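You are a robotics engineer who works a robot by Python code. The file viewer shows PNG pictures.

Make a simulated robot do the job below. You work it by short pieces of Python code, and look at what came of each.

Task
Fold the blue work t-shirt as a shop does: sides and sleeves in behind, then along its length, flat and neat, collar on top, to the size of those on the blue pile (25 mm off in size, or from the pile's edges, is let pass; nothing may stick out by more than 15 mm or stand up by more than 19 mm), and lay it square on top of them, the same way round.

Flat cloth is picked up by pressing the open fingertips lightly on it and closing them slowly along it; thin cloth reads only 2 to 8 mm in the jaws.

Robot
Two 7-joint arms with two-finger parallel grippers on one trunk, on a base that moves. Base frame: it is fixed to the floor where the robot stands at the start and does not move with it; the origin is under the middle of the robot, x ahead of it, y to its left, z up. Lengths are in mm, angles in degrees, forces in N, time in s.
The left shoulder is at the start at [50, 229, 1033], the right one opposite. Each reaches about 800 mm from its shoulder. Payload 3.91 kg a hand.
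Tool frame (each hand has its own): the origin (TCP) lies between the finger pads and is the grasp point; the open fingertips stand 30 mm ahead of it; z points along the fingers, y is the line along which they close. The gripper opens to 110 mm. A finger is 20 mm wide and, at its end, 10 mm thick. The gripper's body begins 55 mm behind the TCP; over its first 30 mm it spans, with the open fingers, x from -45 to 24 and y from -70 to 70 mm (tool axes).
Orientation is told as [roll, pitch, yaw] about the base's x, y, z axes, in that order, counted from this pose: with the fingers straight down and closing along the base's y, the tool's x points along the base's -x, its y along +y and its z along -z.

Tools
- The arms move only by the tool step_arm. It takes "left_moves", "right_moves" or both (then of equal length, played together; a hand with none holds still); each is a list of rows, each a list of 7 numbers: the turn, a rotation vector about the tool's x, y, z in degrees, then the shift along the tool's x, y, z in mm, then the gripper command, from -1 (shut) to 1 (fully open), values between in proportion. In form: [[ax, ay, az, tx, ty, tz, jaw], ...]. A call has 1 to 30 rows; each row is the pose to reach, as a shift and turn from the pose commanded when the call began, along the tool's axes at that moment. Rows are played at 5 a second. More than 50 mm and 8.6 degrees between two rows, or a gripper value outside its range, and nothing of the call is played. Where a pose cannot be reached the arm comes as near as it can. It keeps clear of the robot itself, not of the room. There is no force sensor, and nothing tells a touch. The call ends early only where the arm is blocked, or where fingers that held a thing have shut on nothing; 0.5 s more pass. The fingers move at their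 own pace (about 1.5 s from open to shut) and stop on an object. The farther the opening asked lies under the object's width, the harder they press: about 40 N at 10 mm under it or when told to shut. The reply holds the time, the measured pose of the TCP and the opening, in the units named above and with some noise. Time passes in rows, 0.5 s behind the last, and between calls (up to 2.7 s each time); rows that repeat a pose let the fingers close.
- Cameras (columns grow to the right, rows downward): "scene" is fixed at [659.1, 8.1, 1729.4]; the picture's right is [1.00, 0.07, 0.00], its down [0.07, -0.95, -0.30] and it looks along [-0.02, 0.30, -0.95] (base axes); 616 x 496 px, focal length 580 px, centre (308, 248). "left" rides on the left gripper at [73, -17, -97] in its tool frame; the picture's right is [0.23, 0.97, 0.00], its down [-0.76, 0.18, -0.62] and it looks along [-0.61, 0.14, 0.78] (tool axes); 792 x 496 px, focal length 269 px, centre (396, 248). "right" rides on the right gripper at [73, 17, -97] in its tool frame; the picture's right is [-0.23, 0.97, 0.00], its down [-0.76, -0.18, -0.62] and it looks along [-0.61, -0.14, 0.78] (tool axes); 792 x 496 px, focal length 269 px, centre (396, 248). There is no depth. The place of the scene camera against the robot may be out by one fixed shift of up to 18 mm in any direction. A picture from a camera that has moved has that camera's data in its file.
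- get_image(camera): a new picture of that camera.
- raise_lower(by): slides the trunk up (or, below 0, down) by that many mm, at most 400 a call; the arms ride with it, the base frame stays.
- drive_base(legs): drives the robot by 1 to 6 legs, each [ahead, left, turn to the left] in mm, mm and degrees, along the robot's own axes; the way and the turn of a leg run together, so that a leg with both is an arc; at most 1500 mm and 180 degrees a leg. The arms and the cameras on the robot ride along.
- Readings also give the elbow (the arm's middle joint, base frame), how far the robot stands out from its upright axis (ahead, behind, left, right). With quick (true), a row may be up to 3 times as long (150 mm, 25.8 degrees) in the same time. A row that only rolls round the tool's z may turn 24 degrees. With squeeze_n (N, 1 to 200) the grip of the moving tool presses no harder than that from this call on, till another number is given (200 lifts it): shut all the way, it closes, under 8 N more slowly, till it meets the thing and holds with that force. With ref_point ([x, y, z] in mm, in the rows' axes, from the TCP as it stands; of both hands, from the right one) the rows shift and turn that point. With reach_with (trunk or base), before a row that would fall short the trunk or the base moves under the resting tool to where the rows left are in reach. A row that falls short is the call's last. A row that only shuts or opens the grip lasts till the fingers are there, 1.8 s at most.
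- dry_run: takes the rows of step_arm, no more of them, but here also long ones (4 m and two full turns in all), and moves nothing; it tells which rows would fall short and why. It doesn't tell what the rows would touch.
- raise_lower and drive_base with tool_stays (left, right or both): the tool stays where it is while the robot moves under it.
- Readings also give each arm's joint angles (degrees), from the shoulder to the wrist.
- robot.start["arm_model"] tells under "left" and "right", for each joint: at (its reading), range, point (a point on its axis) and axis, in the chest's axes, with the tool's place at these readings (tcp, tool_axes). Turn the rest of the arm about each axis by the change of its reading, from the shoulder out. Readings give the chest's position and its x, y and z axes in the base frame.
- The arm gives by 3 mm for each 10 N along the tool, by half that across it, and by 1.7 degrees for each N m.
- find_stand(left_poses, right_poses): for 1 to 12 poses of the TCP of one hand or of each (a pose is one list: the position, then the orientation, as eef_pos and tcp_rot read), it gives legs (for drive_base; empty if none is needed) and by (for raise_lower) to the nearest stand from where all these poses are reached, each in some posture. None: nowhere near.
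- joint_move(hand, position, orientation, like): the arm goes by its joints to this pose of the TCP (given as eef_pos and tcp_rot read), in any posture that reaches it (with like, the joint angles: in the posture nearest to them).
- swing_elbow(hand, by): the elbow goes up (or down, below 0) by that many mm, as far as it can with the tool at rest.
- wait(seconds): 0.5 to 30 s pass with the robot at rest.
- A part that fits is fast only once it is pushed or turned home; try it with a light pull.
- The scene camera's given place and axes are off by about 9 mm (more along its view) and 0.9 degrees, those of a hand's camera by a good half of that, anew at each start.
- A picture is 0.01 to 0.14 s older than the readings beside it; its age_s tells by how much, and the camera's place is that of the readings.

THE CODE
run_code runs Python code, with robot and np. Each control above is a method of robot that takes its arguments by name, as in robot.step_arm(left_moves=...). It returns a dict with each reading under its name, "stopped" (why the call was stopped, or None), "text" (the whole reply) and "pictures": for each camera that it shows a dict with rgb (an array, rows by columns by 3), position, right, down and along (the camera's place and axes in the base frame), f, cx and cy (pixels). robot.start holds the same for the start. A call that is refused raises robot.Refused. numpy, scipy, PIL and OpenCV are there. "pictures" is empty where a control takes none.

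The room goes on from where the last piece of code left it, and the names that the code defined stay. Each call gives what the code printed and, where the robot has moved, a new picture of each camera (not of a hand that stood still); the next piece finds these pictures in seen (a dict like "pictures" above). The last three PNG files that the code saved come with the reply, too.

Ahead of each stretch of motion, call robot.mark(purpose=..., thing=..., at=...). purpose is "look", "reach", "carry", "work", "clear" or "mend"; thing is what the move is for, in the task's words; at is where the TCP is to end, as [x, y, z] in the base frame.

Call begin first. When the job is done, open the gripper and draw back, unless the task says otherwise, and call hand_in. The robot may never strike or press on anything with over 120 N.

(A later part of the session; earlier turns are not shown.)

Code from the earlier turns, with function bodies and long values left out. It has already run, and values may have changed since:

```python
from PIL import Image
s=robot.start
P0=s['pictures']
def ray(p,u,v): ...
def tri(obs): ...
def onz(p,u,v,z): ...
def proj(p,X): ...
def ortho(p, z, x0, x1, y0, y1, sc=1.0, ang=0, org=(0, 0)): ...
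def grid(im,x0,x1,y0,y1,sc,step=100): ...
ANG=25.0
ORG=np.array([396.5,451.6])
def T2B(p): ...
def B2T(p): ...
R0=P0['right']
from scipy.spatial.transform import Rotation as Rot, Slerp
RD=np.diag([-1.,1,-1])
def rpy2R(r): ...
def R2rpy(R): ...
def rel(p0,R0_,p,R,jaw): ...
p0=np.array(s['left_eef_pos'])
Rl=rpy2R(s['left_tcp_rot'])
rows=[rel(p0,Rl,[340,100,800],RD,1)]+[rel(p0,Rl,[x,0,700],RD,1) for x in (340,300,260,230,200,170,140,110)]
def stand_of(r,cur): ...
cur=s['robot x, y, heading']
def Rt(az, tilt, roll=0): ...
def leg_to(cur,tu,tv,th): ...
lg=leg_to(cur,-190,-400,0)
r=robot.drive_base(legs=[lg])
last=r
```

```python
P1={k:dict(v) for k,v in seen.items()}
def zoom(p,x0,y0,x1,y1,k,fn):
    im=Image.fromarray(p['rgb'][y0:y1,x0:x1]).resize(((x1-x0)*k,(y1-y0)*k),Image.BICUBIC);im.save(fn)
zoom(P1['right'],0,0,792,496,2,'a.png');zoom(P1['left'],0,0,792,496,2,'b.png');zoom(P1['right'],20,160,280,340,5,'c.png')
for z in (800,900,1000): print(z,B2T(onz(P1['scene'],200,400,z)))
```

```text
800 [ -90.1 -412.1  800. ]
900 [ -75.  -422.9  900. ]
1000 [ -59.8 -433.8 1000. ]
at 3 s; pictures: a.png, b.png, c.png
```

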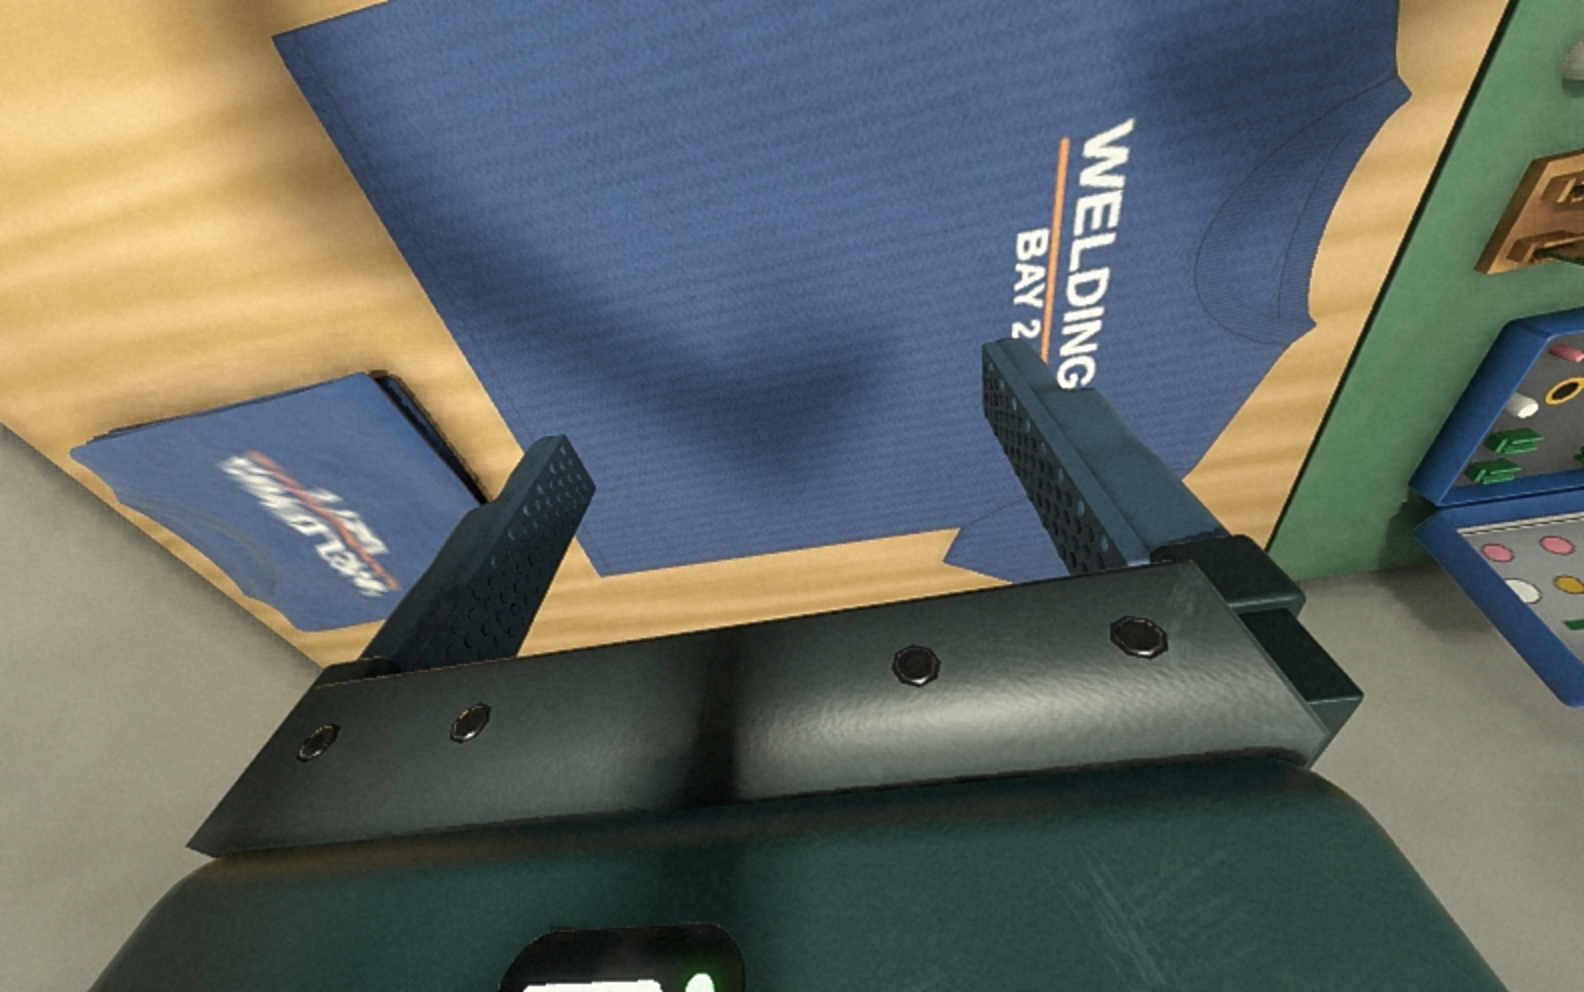

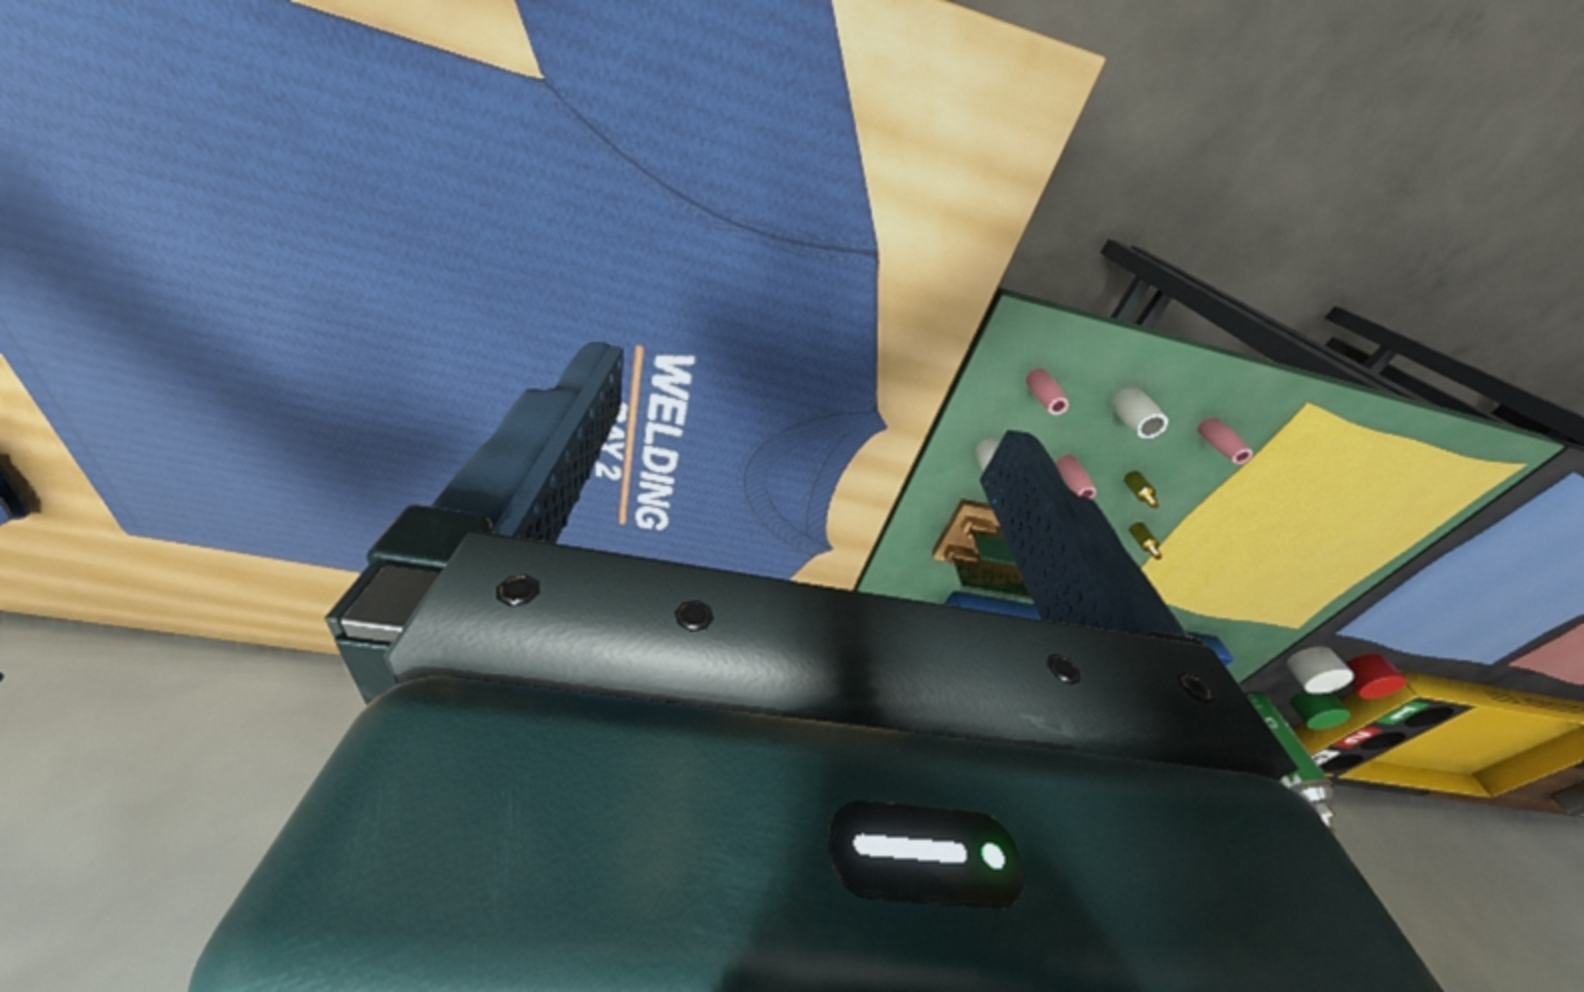

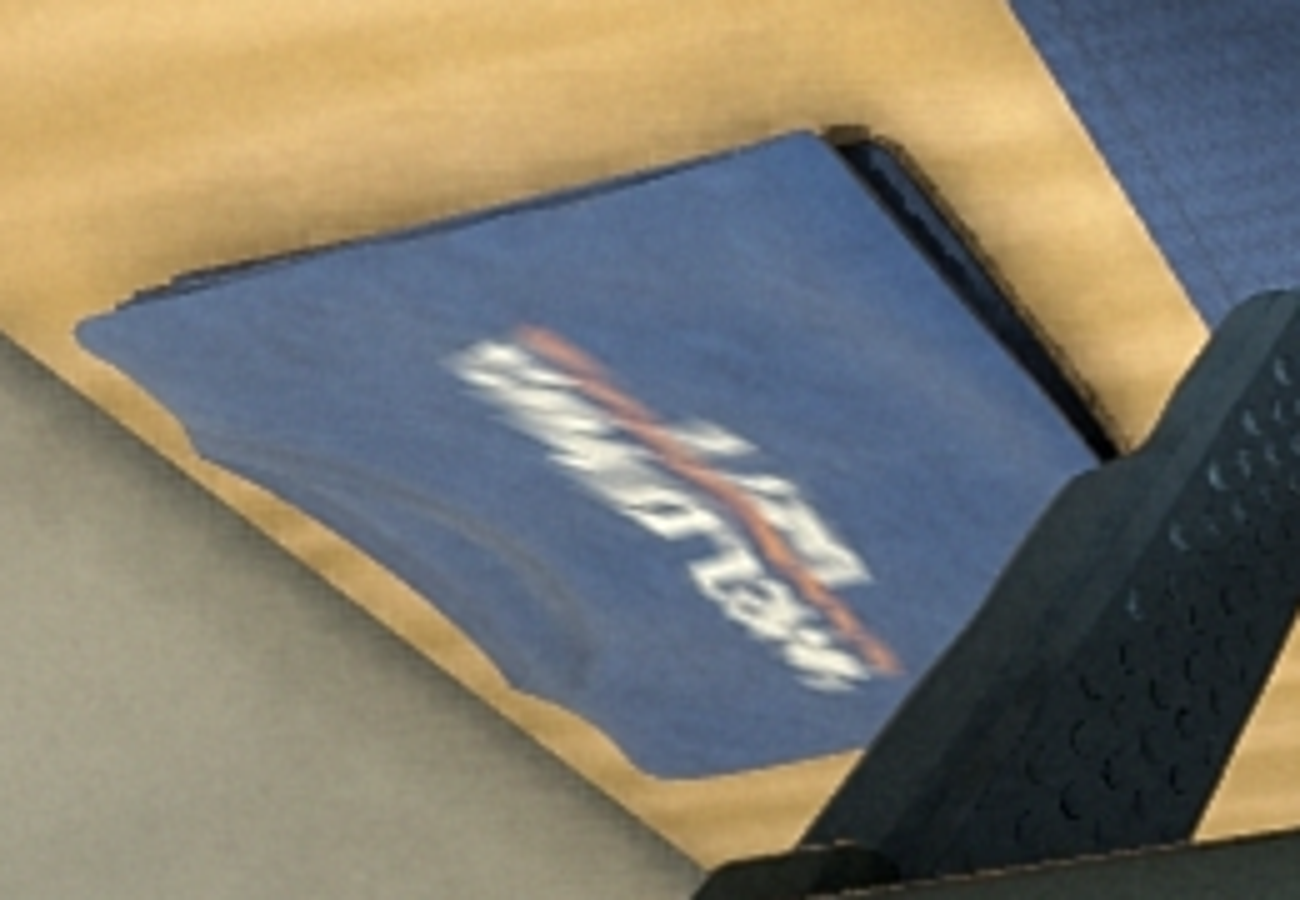

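```python
from scipy.optimize import least_squares
views={'S':('scene',P0['scene']),'R0':('right',P0['right']),'L0':('left',P0['left']),'R1':('right',P1['right']),'L1':('left',P1['left'])}
F={'slv_low':dict(S=(531,649),R0=(1095,329),L0=(668,492)),
'armpit':dict(S=(579,606),R0=(1133,358),L0=(700,524),L1=(544,79)),
'tcorner':dict(S=(349,302),L0=(1035,388),L1=(1105,59)),
'colL':dict(S=(653,237),R0=(1562,320),L0=(983,603),R1=(1412,95),L1=(887,427)),
'colR':dict(S=(818,185),R0=(1543,450),R1=(1316,325),L1=(832,549)),
'shseam':dict(S=(534,343),R0=(1471,221),L0=(928,522),L1=(878,260)),
'hem':dict(R0=(759,562),L0=(335,574),R1=(273,37)),
'hemfar':dict(R1=(602,576),L1=(128,534)),
'arm2':dict(S=(1141,407),R1=(959,528)),
'low2':dict(S=(1202,409),R1=(944,562)),
'or1':dict(S=(724,463),R0=(1261,438),R1=(1064,139),L1=(640,346)),
'or2':dict(S=(940,389),R0=(1287,557),L1=(623,524)),
'tfar':dict(S=(1126,41),R0=(1568,610))}
def corr(p,c):
    M=np.array([p['right'],p['down'],p['along']]).T
    M2=M@Rot.from_rotvec(c[:3],degrees=True).as_matrix()
    q=dict(p);q['position']=np.array(p['position'])+M@c[3:6];q['right'],q['down'],q['along']=M2.T;return q
cams=['scene','right','left']
def fit(F,views,zprior=None):
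    names=list(F);vn=list(views)
    def res(x):
        Z=x[0];C={c:x[1+6*i:7+6*i] for i,c in enumerate(cams)};o=19
        dv={v:x[o+6*i:o+6*i+6] for i,v in enumerate(vn)};o+=6*len(vn)
        V={k:corr(p,C[c]+dv[k]) for k,(c,p) in views.items()}
        out=[]
        for i,n in enumerate(names):
            X=[x[o+2*i],x[o+2*i+1],Z]
            for k,uv in F[n].items(): out+=list((proj(V[k],X)-(np.array(uv)/2-0.0))/0.6)
        for c in cams:
            out+=list(C[c][:3]/(0.6 if c=='scene' else .35))+list(C[c][3:]/(10 if c=='scene' else 3))
        for k in vn:
            sc=0.01 if views[k][0]=='scene' else 1
            out+=list(dv[k][:3]/(0.15*sc))+list(dv[k][3:]/(1.5*sc))
        if zprior: out.append((Z-zprior[0])/zprior[1])
        return np.array(out)
    x0=np.r_[820,np.zeros(18+6*len(vn)),np.concatenate([onz(views[list(F[n])[0]][1],*np.array(list(F[n].values())[0])/2,820)[:2] for n in names])]
    so=least_squares(res,x0);x=so.x
    cov=np.linalg.inv(so.jac.T@so.jac)
    print('cost',so.cost,'Z',x[0],'+-',np.sqrt(cov[0,0]))
    C={c:x[1+6*i:7+6*i] for i,c in enumerate(cams)}
    o=19+6*len(vn)
    return x[0],C,{n:np.array([x[o+2*i],x[o+2*i+1],x[0]]) for i,n in enumerate(names)}
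ZT,CC,XP=fit(F,views)
print({k:v.round(2).tolist() for k,v in CC.items()})
for n,X in XP.items(): print(n,B2T(X))
def cal(c,p): return corr(p,CC[c])
def orthoT(c,p,z,u0,u1,v0,v1,sc,fn=None,step=50):
    im=grid(ortho(cal(c,p),z,u0,u1,v0,v1,sc,ANG,ORG),u0,u1,v0,v1,sc,step)
    if fn: Image.fromarray(im).save(fn)
    return im
orthoT('right',P1['right'],ZT+35,150,800,-1300,-650,1.6,'a.png')
orthoT('scene',P0['scene'],ZT,-100,800,-800,50,1.3,'b.png')
```

```text
cost 40.44659118686349 Z 794.8119938909631 +- 3.3373922161091154
{'scene': [-0.2, 0.54, 0.62, 17.53, 0.19, 21.0], 'right': [0.03, -0.62, 0.09, 3.62, -2.08, 5.18], 'left': [-0.17, 0.04, -0.36, -4.43, 0.89, -8.45]}
slv_low [  69.9 -345.3  794.8]
armpit [ 116.3 -327.8  794.8]
tcorner [ 28.5  -4.1 794.8]
colL [299.7 -42.7 794.8]
colR [456.4 -48.4 794.8]
shseam [164.6 -98.6 794.8]
hem [ 104.5 -744.7  794.8]
hemfar [ 602.3 -762.1  794.8]
arm2 [ 621.  -344.8  794.8]
low2 [ 668.9 -364.8  794.8]
or1 [ 273.4 -260.2  794.8]
or2 [ 470.3 -266.8  794.8]
tfar [791.2 -13.4 794.8]
at 3 s; pictures: a.png, b.png
```

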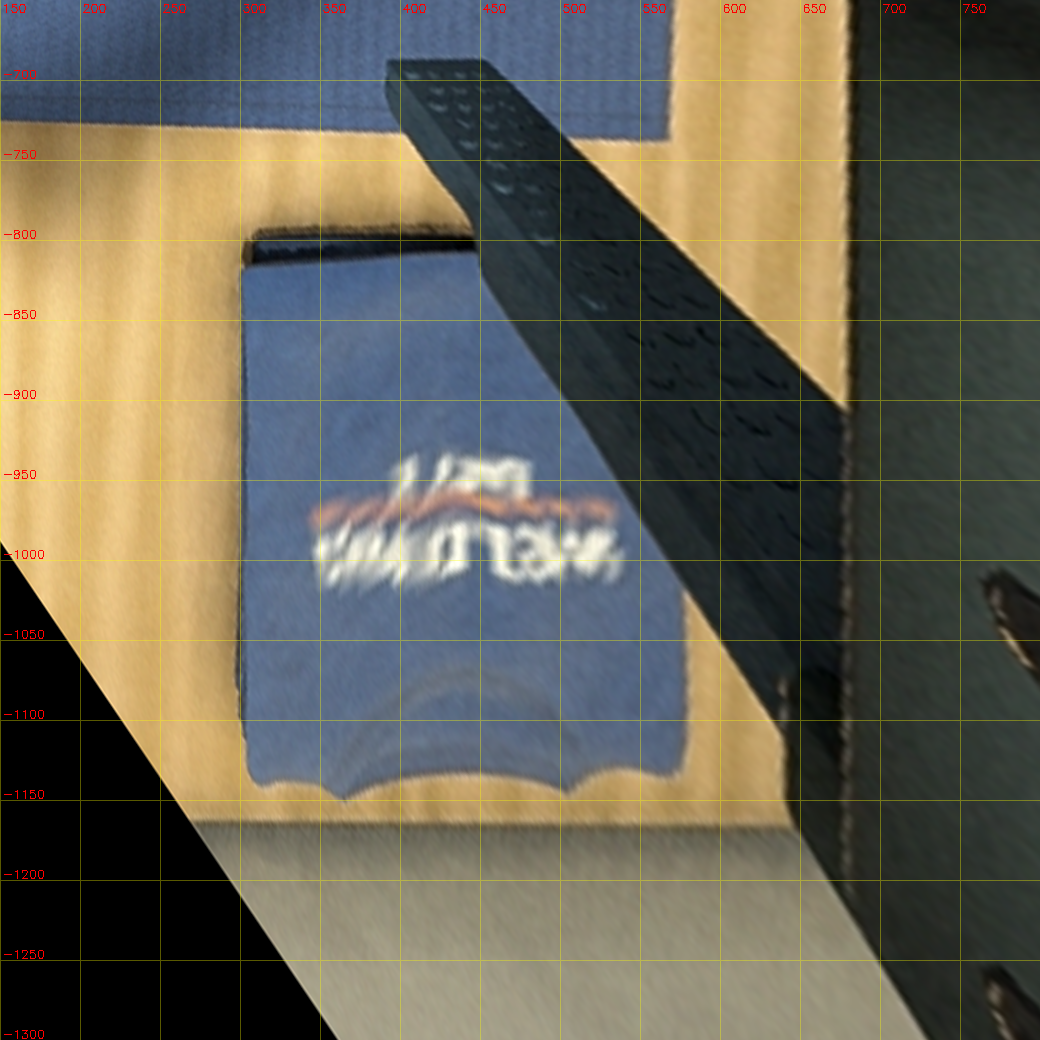

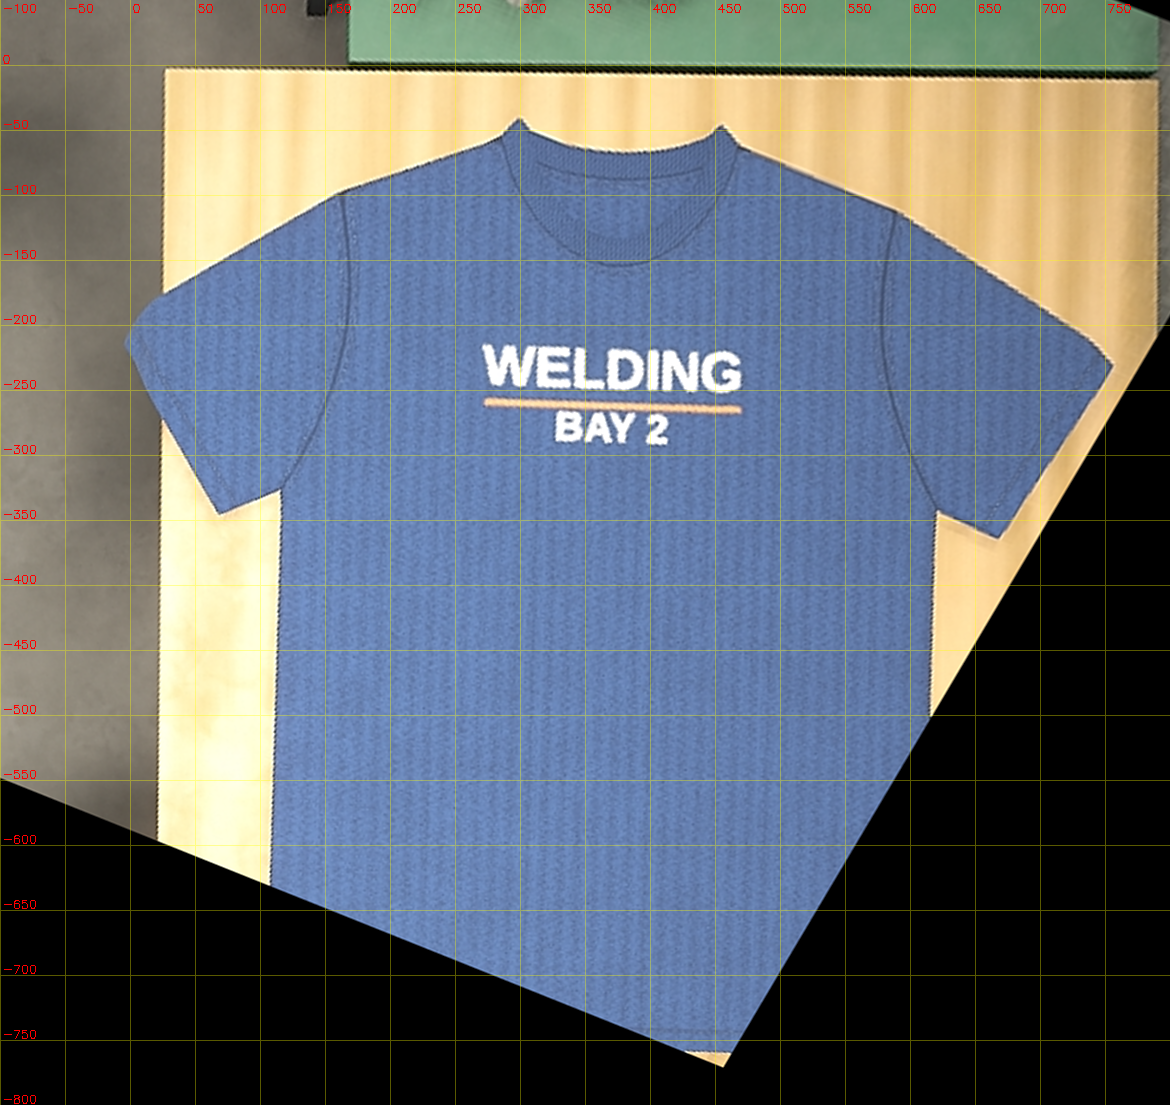

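```python
AM=s['arm_model']
def fk(h,q):
    m=AM[h];R=np.eye(3);t=np.zeros(3);pts=[]
    for i in range(7):
        a=np.array(m['axis'][i]);p=np.array(m['point'][i])
        pts.append(R@p+t)
        Ri=Rot.from_rotvec(a/np.linalg.norm(a)*np.radians(q[i]-m['at'][i])).as_matrix()
        t=t+R@(p-Ri@p);R=R@Ri
    return R@np.array(m['tcp'])+t,R@np.array(m['tool_axes']).T,pts
def chest(st): # st=(u,v,heading_T,z)
    return T2B([st[0],st[1],st[3]]),Rot.from_euler('z',st[2]+ANG,degrees=True).as_matrix()
def ik(h,st,pT,R,q0,w=0.02):
    c,Rc=chest(st);p=Rc.T@(T2B(pT)-c);Rr=Rc.T@R;rg=np.array(AM[h]['range'])
    def f(q):
        pp,RR,_=fk(h,q)
        return np.r_[pp-p,3*Rot.from_matrix(Rr.T@RR).as_rotvec(degrees=True),w*(q-q0)]
    so=least_squares(f,np.clip(q0,rg[:,0]+3.1,rg[:,1]-3.1),bounds=(rg[:,0]+3,rg[:,1]-3),max_nfev=60)
    return so.x,np.linalg.norm(so.fun[:6])
def RT(yaw,tu=0,tv=0):
    # table frame: yaw about vertical, then lean fingers toward +u by tu and toward +v by tv
    return Rot.from_euler('z',ANG,degrees=True).as_matrix()@Rot.from_rotvec([tv,-tu,0],degrees=True).as_matrix()@Rot.from_euler('z',yaw,degrees=True).as_matrix()@RD
CMD={h:[np.array(last[h+'_eef_pos']),rpy2R(last[h+'_tcp_rot']),1.0] for h in('left','right')}
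def jaw(w): return float(np.clip(w/55-1,-1,1))
def make_rows(paths,step=40,astep=7.5,smooth=True):
    # paths: {hand:[(posT,R,width),...]} equal length; returns rows per hand
    hs=list(paths);n=len(paths[hs[0]])
    key={h:[(CMD[h][0],CMD[h][1],CMD[h][2])]+[(T2B(p),R,jaw(w)) for p,R,w in paths[h]] for h in hs}
    rows={h:[] for h in hs}
    for i in range(n):
        stp=step[i] if np.ndim(step) else step
        k=1
        for h in hs:
            a,b=key[h][i],key[h][i+1]
            k=max(k,int(np.ceil(np.linalg.norm(b[0]-a[0])/stp-1e-6)),int(np.ceil(np.degrees(Rot.from_matrix(a[1].T@b[1]).magnitude())/astep-1e-6)))
        for h in hs:
            a,b=key[h][i],key[h][i+1];rv=Rot.from_matrix(a[1].T@b[1]).as_rotvec()
            for j in range(1,k+1):
                f=j/k
                rows[h].append(rel(CMD[h][0],CMD[h][1],a[0]+f*(b[0]-a[0]),a[1]@Rot.from_rotvec(rv*f).as_matrix(),a[2]+f*(b[2]-a[2])))
    return rows,{h:key[h][-1] for h in hs}
def dry(paths,**k):
    rows,_=make_rows(paths,**k);r=robot.dry_run(**{h+'_moves':v for h,v in rows.items()});print(len(list(rows.values())[0]),'rows:',r['text']);return r
def show(r):
    for h in('left','right'):
        p=np.array(r[h+'_eef_pos'])
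        print(h,'T',B2T(p),'err',B2T(p)-B2T(CMD[h][0]),'rot',r[h+'_tcp_rot'],'w',r[h+'_width'],'q',r[h+'_joint angles'],'elb',B2T(r[h+'_elbow']))
    print('t',r['t'],'stopped',r['stopped'],'base',B2T(r['robot x, y, heading']),'chest',B2T(r['chest position']),r['stands out'])
def go(paths,step=40,astep=7.5,**k):
    global last
    rows,end=make_rows(paths,step,astep)
    r=robot.step_arm(**{h+'_moves':v for h,v in rows.items()},**k);last=r
    for h in rows: CMD[h]=list(end[h])
    if r['stopped'] or 'short' in r['text']: print(r['text'])
    show(r);return r
def mark(p,t,at): robot.mark(purpose=p,thing=t,at=[float(x) for x in T2B(at)])
show(last)
Z=797
for yl in(-92,88): dry({'left':[([235,-100,Z+150],RT(yl),60),([235,-100,Z+30],RT(yl),60)]})
for yr in(-92,88): dry({'right':[([212,-728,Z+150],RT(yr),60),([212,-728,Z+30],RT(yr),60)]})
for z in (1300,1400,1500): print(z,B2T(onz(cal('scene',P1['scene']),155,350,z)))
for z in (800,900,1000): print(z,B2T(onz(cal('scene',P1['scene']),200,400,z)))
```

```text
left T [ 149.2 -161.4 1099.5] err [0. 0. 0.] rot [0.3, 0.1, 25.0] w 110.0 q [-12.3, 137.1, 42.3, 108.8, 140.4, -92.8, 43.1] elb [ -76.9   33.1 1261.1]
right T [ 263.6 -451.1 1143.4] err [0. 0. 0.] rot [0.2, 0.1, 25.3] w 110.0 q [142.9, 9.4, -119.6, 66.4, -36.3, 98.4, -133.2] elb [  54.7 -659.7 1274. ]
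t 2.6 stopped None base [-189.4 -397.9   25.2] chest [-190.4 -397.7 1033.2] [500.0, 300.0, 510.0, 340.0]
16 rows: every row is in reach
15 rows: every row is in reach
16 rows: every row is in reach
15 rows: right hand would fall short: row 8, 9, 10, 11, 12, 13, 14, 15 (row 8: joint 6, 7 at its end (1 is at the shoulder); short by 24.0 mm and 6.0 degrees; another posture of the arm reaches the last pose; with reach_with the robot looks for a place from which the rows are in reach)
1300 [  -8.9 -426.8 1300. ]
1400 [  10.2 -448.  1400. ]
1500 [  29.2 -469.2 1500. ]
800 [ -63.4 -418.   800. ]
900 [ -48.8 -428.5  900. ]
1000 [ -34.2 -439.  1000. ]
at 3 s; pictures: scene
```

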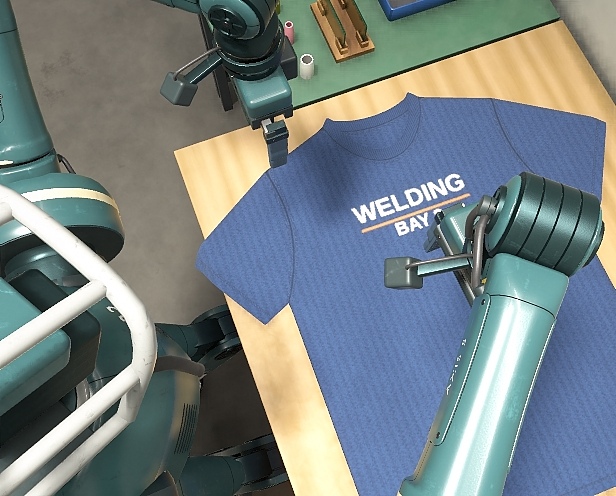

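```python
def dry_long(paths):
    return dry(paths,step=4000,astep=170)
for yl,yr in((-92,-92),(88,-92)):
  for tl in (30,50,70):
    print(yl,yr,tl)
    def pth(y,v,du):
        return [([235+du,v,Z+150],RT(y),60),([235+du,v,Z+30],RT(y),60),([220,v,Z+280],RT(y,tl*.4),0),([140,v,Z+545],RT(y,tl),0),([150,v,Z+330],RT(y,tl*.4),0),([300,v,Z+180],RT(y,0),0),([440,v,Z+35],RT(y,0),0)]
    dry_long({'left':pth(yl,-100,0),'right':pth(yr,-728,-22)})
```

```text
-92 -92 30
7 rows: left hand would fall short: row 7 (row 7: joint 1, 2 at its end (1 is at the shoulder); short by 71.0 mm and 0.0 degrees; another posture of the arm reaches the last pose; with reach_with the robot looks for a place from which the rows are in reach)
right hand would fall short: row 4 (row 4: joint 1, 6 at its end (1 is at the shoulder); short by 22.0 mm and 1.0 degrees; another posture of the arm reaches the last pose; with reach_with the robot looks for a place from which the rows are in reach)
-92 -92 50
7 rows: left hand would fall short: row 7 (row 7: joint 1, 2 at its end (1 is at the shoulder); short by 71.0 mm and 0.0 degrees; another posture of the arm reaches the last pose; with reach_with the robot looks for a place from which the rows are in reach)
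-92 -92 70
7 rows: left hand would fall short: row 7 (row 7: joint 1, 2 at its end (1 is at the shoulder); short by 71.0 mm and 0.0 degrees; another posture of the arm reaches the last pose; with reach_with the robot looks for a place from which the rows are in reach)
88 -92 30
7 rows: left hand would fall short: row 7 (row 7: joint 1, 2 at its end (1 is at the shoulder); short by 71.0 mm and 0.0 degrees; another posture of the arm reaches the last pose; with reach_with the robot looks for a place from which the rows are in reach)
right hand would fall short: row 4 (row 4: joint 1, 6 at its end (1 is at the shoulder); short by 22.0 mm and 1.0 degrees; another posture of the arm reaches the last pose; with reach_with the robot looks for a place from which the rows are in reach)
88 -92 50
7 rows: left hand would fall short: row 7 (row 7: joint 1, 2 at its end (1 is at the shoulder); short by 71.0 mm and 0.0 degrees; another posture of the arm reaches the last pose; with reach_with the robot looks for a place from which the rows are in reach)
88 -92 70
7 rows: left hand would fall short: row 7 (row 7: joint 1, 2 at its end (1 is at the shoulder); short by 71.0 mm and 0.0 degrees; another posture of the arm reaches the last pose; with reach_with the robot looks for a place from which the rows are in reach)
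at 3 s; pictures: scene
```

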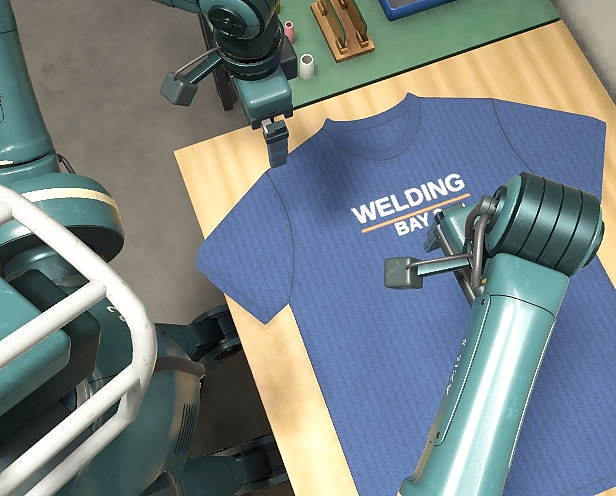

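```python
rng=np.random.default_rng(0)
def margin(h,q):
    rg=np.array(AM[h]['range']);return np.minimum(q-rg[:,0],rg[:,1]-q)
def elbT(h,st,q):
    c,Rc=chest(st);return B2T(c+Rc@fk(h,q)[2][3])
def sols(h,st,pT,R,n=40):
    rg=np.array(AM[h]['range']);out=[]
    for i in range(n):
        q,e=ik(h,st,pT,R,rng.uniform(rg[:,0]+10,rg[:,1]-10),w=0.003)
        if e<2: out.append(q)
    return out
st0=(-190,-398,0.2,1033)
np.set_printoptions(precision=0,suppress=True,linewidth=200)
for h,p,y in(('left',[235,-100,Z+130],-92),('right',[213,-728,Z+130],-92)):
    ss=sols(h,st0,p,RT(y),60)
    ss.sort(key=lambda q:(np.sign(q[5]),q[1]>90,q[0]))
    print(h,last[h+'_joint angles'])
    for q in ss: print(q,'m',margin(h,q).min().round(),'elb',elbT(h,st0,q))
np.set_printoptions(precision=1,suppress=True,linewidth=200)
```

```text
left [-12.3, 137.1, 42.3, 108.8, 140.4, -92.8, 43.1]
[  77.   59.  -58.  108.   90. -112.  -45.] m 3.0 elb [  30.   89. 1005.]
[  77.   59.  -58.  108.   90. -112.  -45.] m 3.0 elb [  30.   89. 1005.]
[  77.   59.  -58.  108.   90. -112.  -45.] m 3.0 elb [  30.   89. 1005.]
[  77.   59.  -58.  108.   90. -112.  -45.] m 3.0 elb [  30.   89. 1005.]
[  77.   59.  -58.  108.   90. -112.  -45.] m 3.0 elb [  30.   89. 1005.]
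[  89.   62.  -73.  108.   95. -105.  -45.] m 10.0 elb [  22.   96. 1037.]
[ 129.   59. -123.  108.  108.  -86.  -49.] m 24.0 elb [   1.   88. 1133.]
[-43. 125.  46. 108. 113. -80. -52.] m 22.0 elb [  -3.   79. 1160.]
[ 77.  59. -58. 108. -90. 112. 135.] m 3.0 elb [  30.   89. 1005.]
[ 77.  59. -58. 108. -90. 112. 135.] m 3.0 elb [  30.   89. 1005.]
[ 89.  62. -73. 108. -86. 106. 135.] m 9.0 elb [  22.   96. 1035.]
[104.  63. -91. 108. -81.  98. 134.] m 17.0 elb [  14.   98. 1070.]
[106.  63. -94. 108. -80.  97. 133.] m 18.0 elb [  12.   98. 1076.]
[ 132.   57. -128.  108.  -70.   83.  130.] m 19.0 elb [  -1.   85. 1145.]
[ 133.   57. -129.  108.  -69.   83.  129.] m 18.0 elb [  -1.   83. 1149.]
[ 143.   51. -144.  108.  -62.   75.  126.] m 3.0 elb [  -6.   64. 1188.]
[-44. 124.  47. 108. -68.  81. 129.] m 22.0 elb [  -2.   80. 1157.]
[-37. 129.  37. 108. -63.  75. 126.] m 18.0 elb [  -6.   66. 1186.]
[-32. 134.  28. 108. -57.  69. 123.] m 13.0 elb [  -9.   48. 1212.]
[-31. 135.  27. 108. -56.  68. 122.] m 12.0 elb [  -9.   44. 1217.]
[-30. 137.  25. 108. -54.  67. 121.] m 10.0 elb [ -10.   38. 1224.]
[-27. 144.  16. 108. -46.  61. 115.] m 3.0 elb [ -11.    9. 1252.]
[-27. 144.  16. 108. -46.  61. 115.] m 3.0 elb [ -11.    9. 1252.]
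[-27. 144.  16. 108. -46.  61. 115.] m 3.0 elb [ -11.    9. 1252.]
right [142.9, 9.4, -119.6, 66.4, -36.3, 98.4, -133.2]
[  73.   67.  -53.  112.   91. -112.  135.] m 3.0 elb [  -3. -904. 1004.]
[  73.   67.  -53.  112.   91. -112.  135.] m 3.0 elb [  -3. -904. 1004.]
[  73.   67.  -53.  112.   91. -112.  135.] m 3.0 elb [  -3. -904. 1004.]
[  73.   67.  -53.  112.   91. -112.  135.] m 3.0 elb [  -3. -904. 1004.]
[  73.   67.  -53.  112.   91. -112.  135.] m 3.0 elb [  -3. -904. 1004.]
[  73.   67.  -53.  112.   91. -112.  135.] m 3.0 elb [  -3. -904. 1004.]
[  92.   70.  -77.  112.   97. -104.  135.] m 11.0 elb [ -14. -911. 1043.]
[ 119.   69. -108.  112.  102.  -95.  133.] m 20.0 elb [ -24. -910. 1089.]
[ 128.   68. -119.  112.  105.  -91.  132.] m 24.0 elb [ -28. -908. 1106.]
[ 145.  -20.  142.  112. -137.  -57.   40.] m 3.0 elb [  42. -532. 1267.]
[ 145.  -20.  142.  112. -137.  -57.   40.] m 3.0 elb [  42. -532. 1267.]
[-24. 130.  20. 112. 122. -70. 123.] m 17.0 elb [ -40. -861. 1211.]
[-21. 135.  14. 112. 127. -65. 120.] m 12.0 elb [ -39. -842. 1234.]
[-20. 142.   8. 112. 134. -60. 115.] m 5.0 elb [ -38. -817. 1257.]
[-19. 144.   6. 112. 136. -58. 113.] m 3.0 elb [ -37. -807. 1264.]
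[-19. 144.   6. 112. 136. -58. 113.] m 3.0 elb [ -37. -807. 1264.]
[ 73.  67. -53. 112. -89. 112. -45.] m 3.0 elb [  -3. -904. 1004.]
[ 73.  67. -53. 112. -89. 112. -45.] m 3.0 elb [  -3. -904. 1004.]
[ 73.  67. -53. 112. -89. 112. -45.] m 3.0 elb [  -3. -904. 1004.]
[ 73.  67. -53. 112. -89. 112. -45.] m 3.0 elb [  -3. -904. 1004.]
[ 73.  67. -53. 112. -89. 112. -45.] m 3.0 elb [  -3. -904. 1004.]
[ 90.  70. -75. 112. -84. 105. -45.] m 10.0 elb [ -13. -911. 1039.]
[101.  70. -87. 112. -82. 101. -46.] m 14.0 elb [ -17. -912. 1057.]
[104.  70. -91. 112. -81. 100. -46.] m 15.0 elb [ -19. -912. 1063.]
[106.  70. -93. 112. -80.  99. -46.] m 16.0 elb [ -20. -912. 1066.]
[107.  70. -95. 112. -80.  99. -46.] m 16.0 elb [ -20. -912. 1068.]
[108.  70. -96. 112. -80.  98. -46.] m 17.0 elb [ -20. -911. 1070.]
[ 142.   64. -137.  112.  -70.   84.  -50.] m 10.0 elb [ -34. -898. 1141.]
[ 145.  -20.  142.  112.   43.   57. -140.] m 3.0 elb [  42. -532. 1267.]
[ 145.  -20.  142.  112.   43.   57. -140.] m 3.0 elb [  42. -532. 1267.]
[ 145.  -20.  142.  112.   43.   57. -140.] m 3.0 elb [  42. -532. 1267.]
[ 147.  -18.  144.  112.   40.   56. -138.] m 3.0 elb [  38. -540. 1273.]
[ 147.  -18.  144.  112.   40.   56. -138.] m 3.0 elb [  38. -540. 1273.]
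[-30. 122.  30. 112. -65.  77. -53.] m 25.0 elb [ -38. -884. 1175.]
[-29. 123.  29. 112. -65.  77. -53.] m 24.0 elb [ -38. -882. 1178.]
[-29. 123.  29. 112. -64.  76. -53.] m 24.0 elb [ -38. -881. 1181.]
[-20. 139.  10. 112. -49.  62. -63.] m 8.0 elb [ -39. -828. 1248.]
[-20. 139.  10. 112. -49.  62. -63.] m 8.0 elb [ -39. -827. 1248.]
at 3 s; pictures: none, as the robot has not moved
```

```python
YAW=-92
mark('reach','blue work t-shirt, near fold line at the shoulder',[235,-100,Z+190])
pL=T2B([235,-100,Z+190])
r=robot.joint_move(hand='left',position=[float(x) for x in pL],orientation=[float(x) for x in R2rpy(RT(YAW))],like=[135,58,-125,108,112,-88,-49]);last=r
CMD['left']=[pL,RT(YAW),1.0]
show(r)
mark('reach','blue work t-shirt, near fold line at the hem',[213,-728,Z+190])
r=go({'right':[([213,-728,Z+190],RT(YAW),60)]})
```

```text
left T [ 235.4 -100.6  987. ] err [ 0.4 -0.6  0. ] rot [0.0, 0.2, -67.0] w 110.0 q [132.2, 57.4, -117.7, 103.8, 112.8, -93.9, -50.5] elb [  -0.2   83.4 1149.2]
right T [ 264.3 -451.4 1143.3] err [ 0.7 -0.3 -0.1] rot [0.2, 0.1, 25.3] w 110.0 q [143.0, 9.4, -119.6, 66.6, -36.3, 98.2, -133.2] elb [  54.7 -659.7 1274. ]
t 8.1 stopped None base [-188.9 -398.1   25.2] chest [-189.6 -398.2 1034. ] [500.0, 300.0, 550.0, 340.0]
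left T [ 235.4 -100.3  986.8] err [ 0.4 -0.3 -0.2] rot [0.0, 0.1, -67.0] w 110.0 q [132.2, 57.4, -117.6, 103.7, 112.9, -94.0, -50.5] elb [  -0.2   83.4 1149.2]
right T [ 213.2 -728.2  986.5] err [ 0.2 -0.2 -0.5] rot [0.2, 0.0, -67.2] w 60.0 q [140.7, 64.1, -125.4, 107.5, -67.4, 95.0, -49.7] elb [ -33.  -897.5 1142. ]
t 11.1 stopped None base [-188.9 -398.1   25.2] chest [-189.6 -397.7 1032.9] [500.0, 300.0, 550.0, 570.0]
at 11 s; pictures: scene, right, left
```

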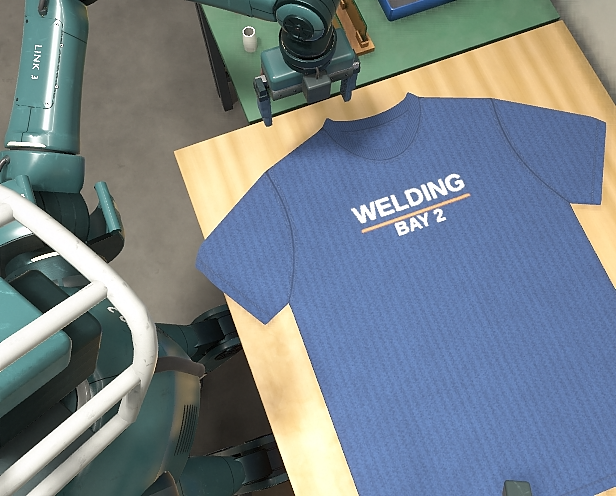

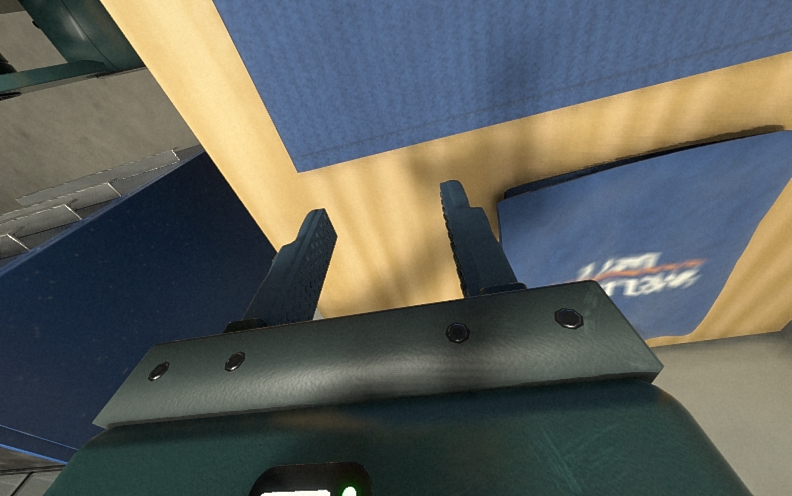

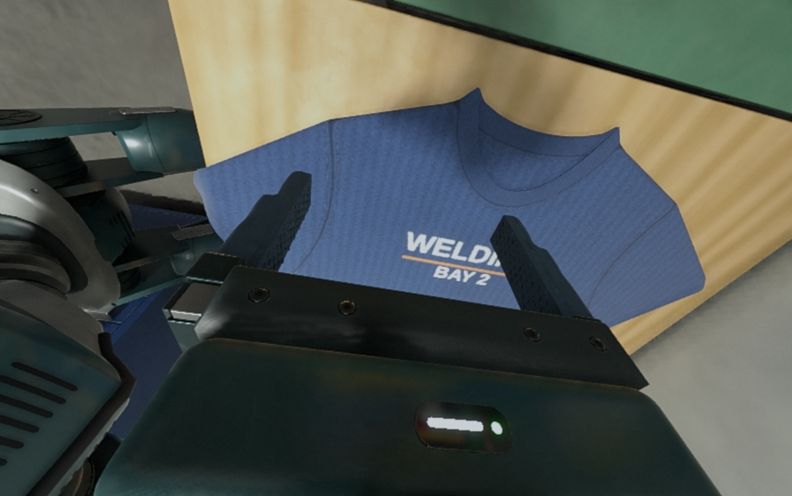

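```python
P2={k:dict(v) for k,v in seen.items()}
zoom(P2['right'],0,0,792,496,2,'a.png');zoom(P2['left'],0,0,792,496,2,'b.png');zoom(P2['scene'],0,0,616,496,2,'c.png')
for n in ('hem',): print(n,proj(cal('right',P2['right']),XP[n])*2)
for n in ('colL','colR','shseam','or1'): print(n,proj(cal('left',P2['left']),XP[n])*2)
```

```text
hem [606.8 344.1]
colL [958.6 163.2]
colR [1241.4  247. ]
shseam [663.3 227.5]
or1 [805.3 503.5]
at 11 s; pictures: a.png, b.png, c.png
```

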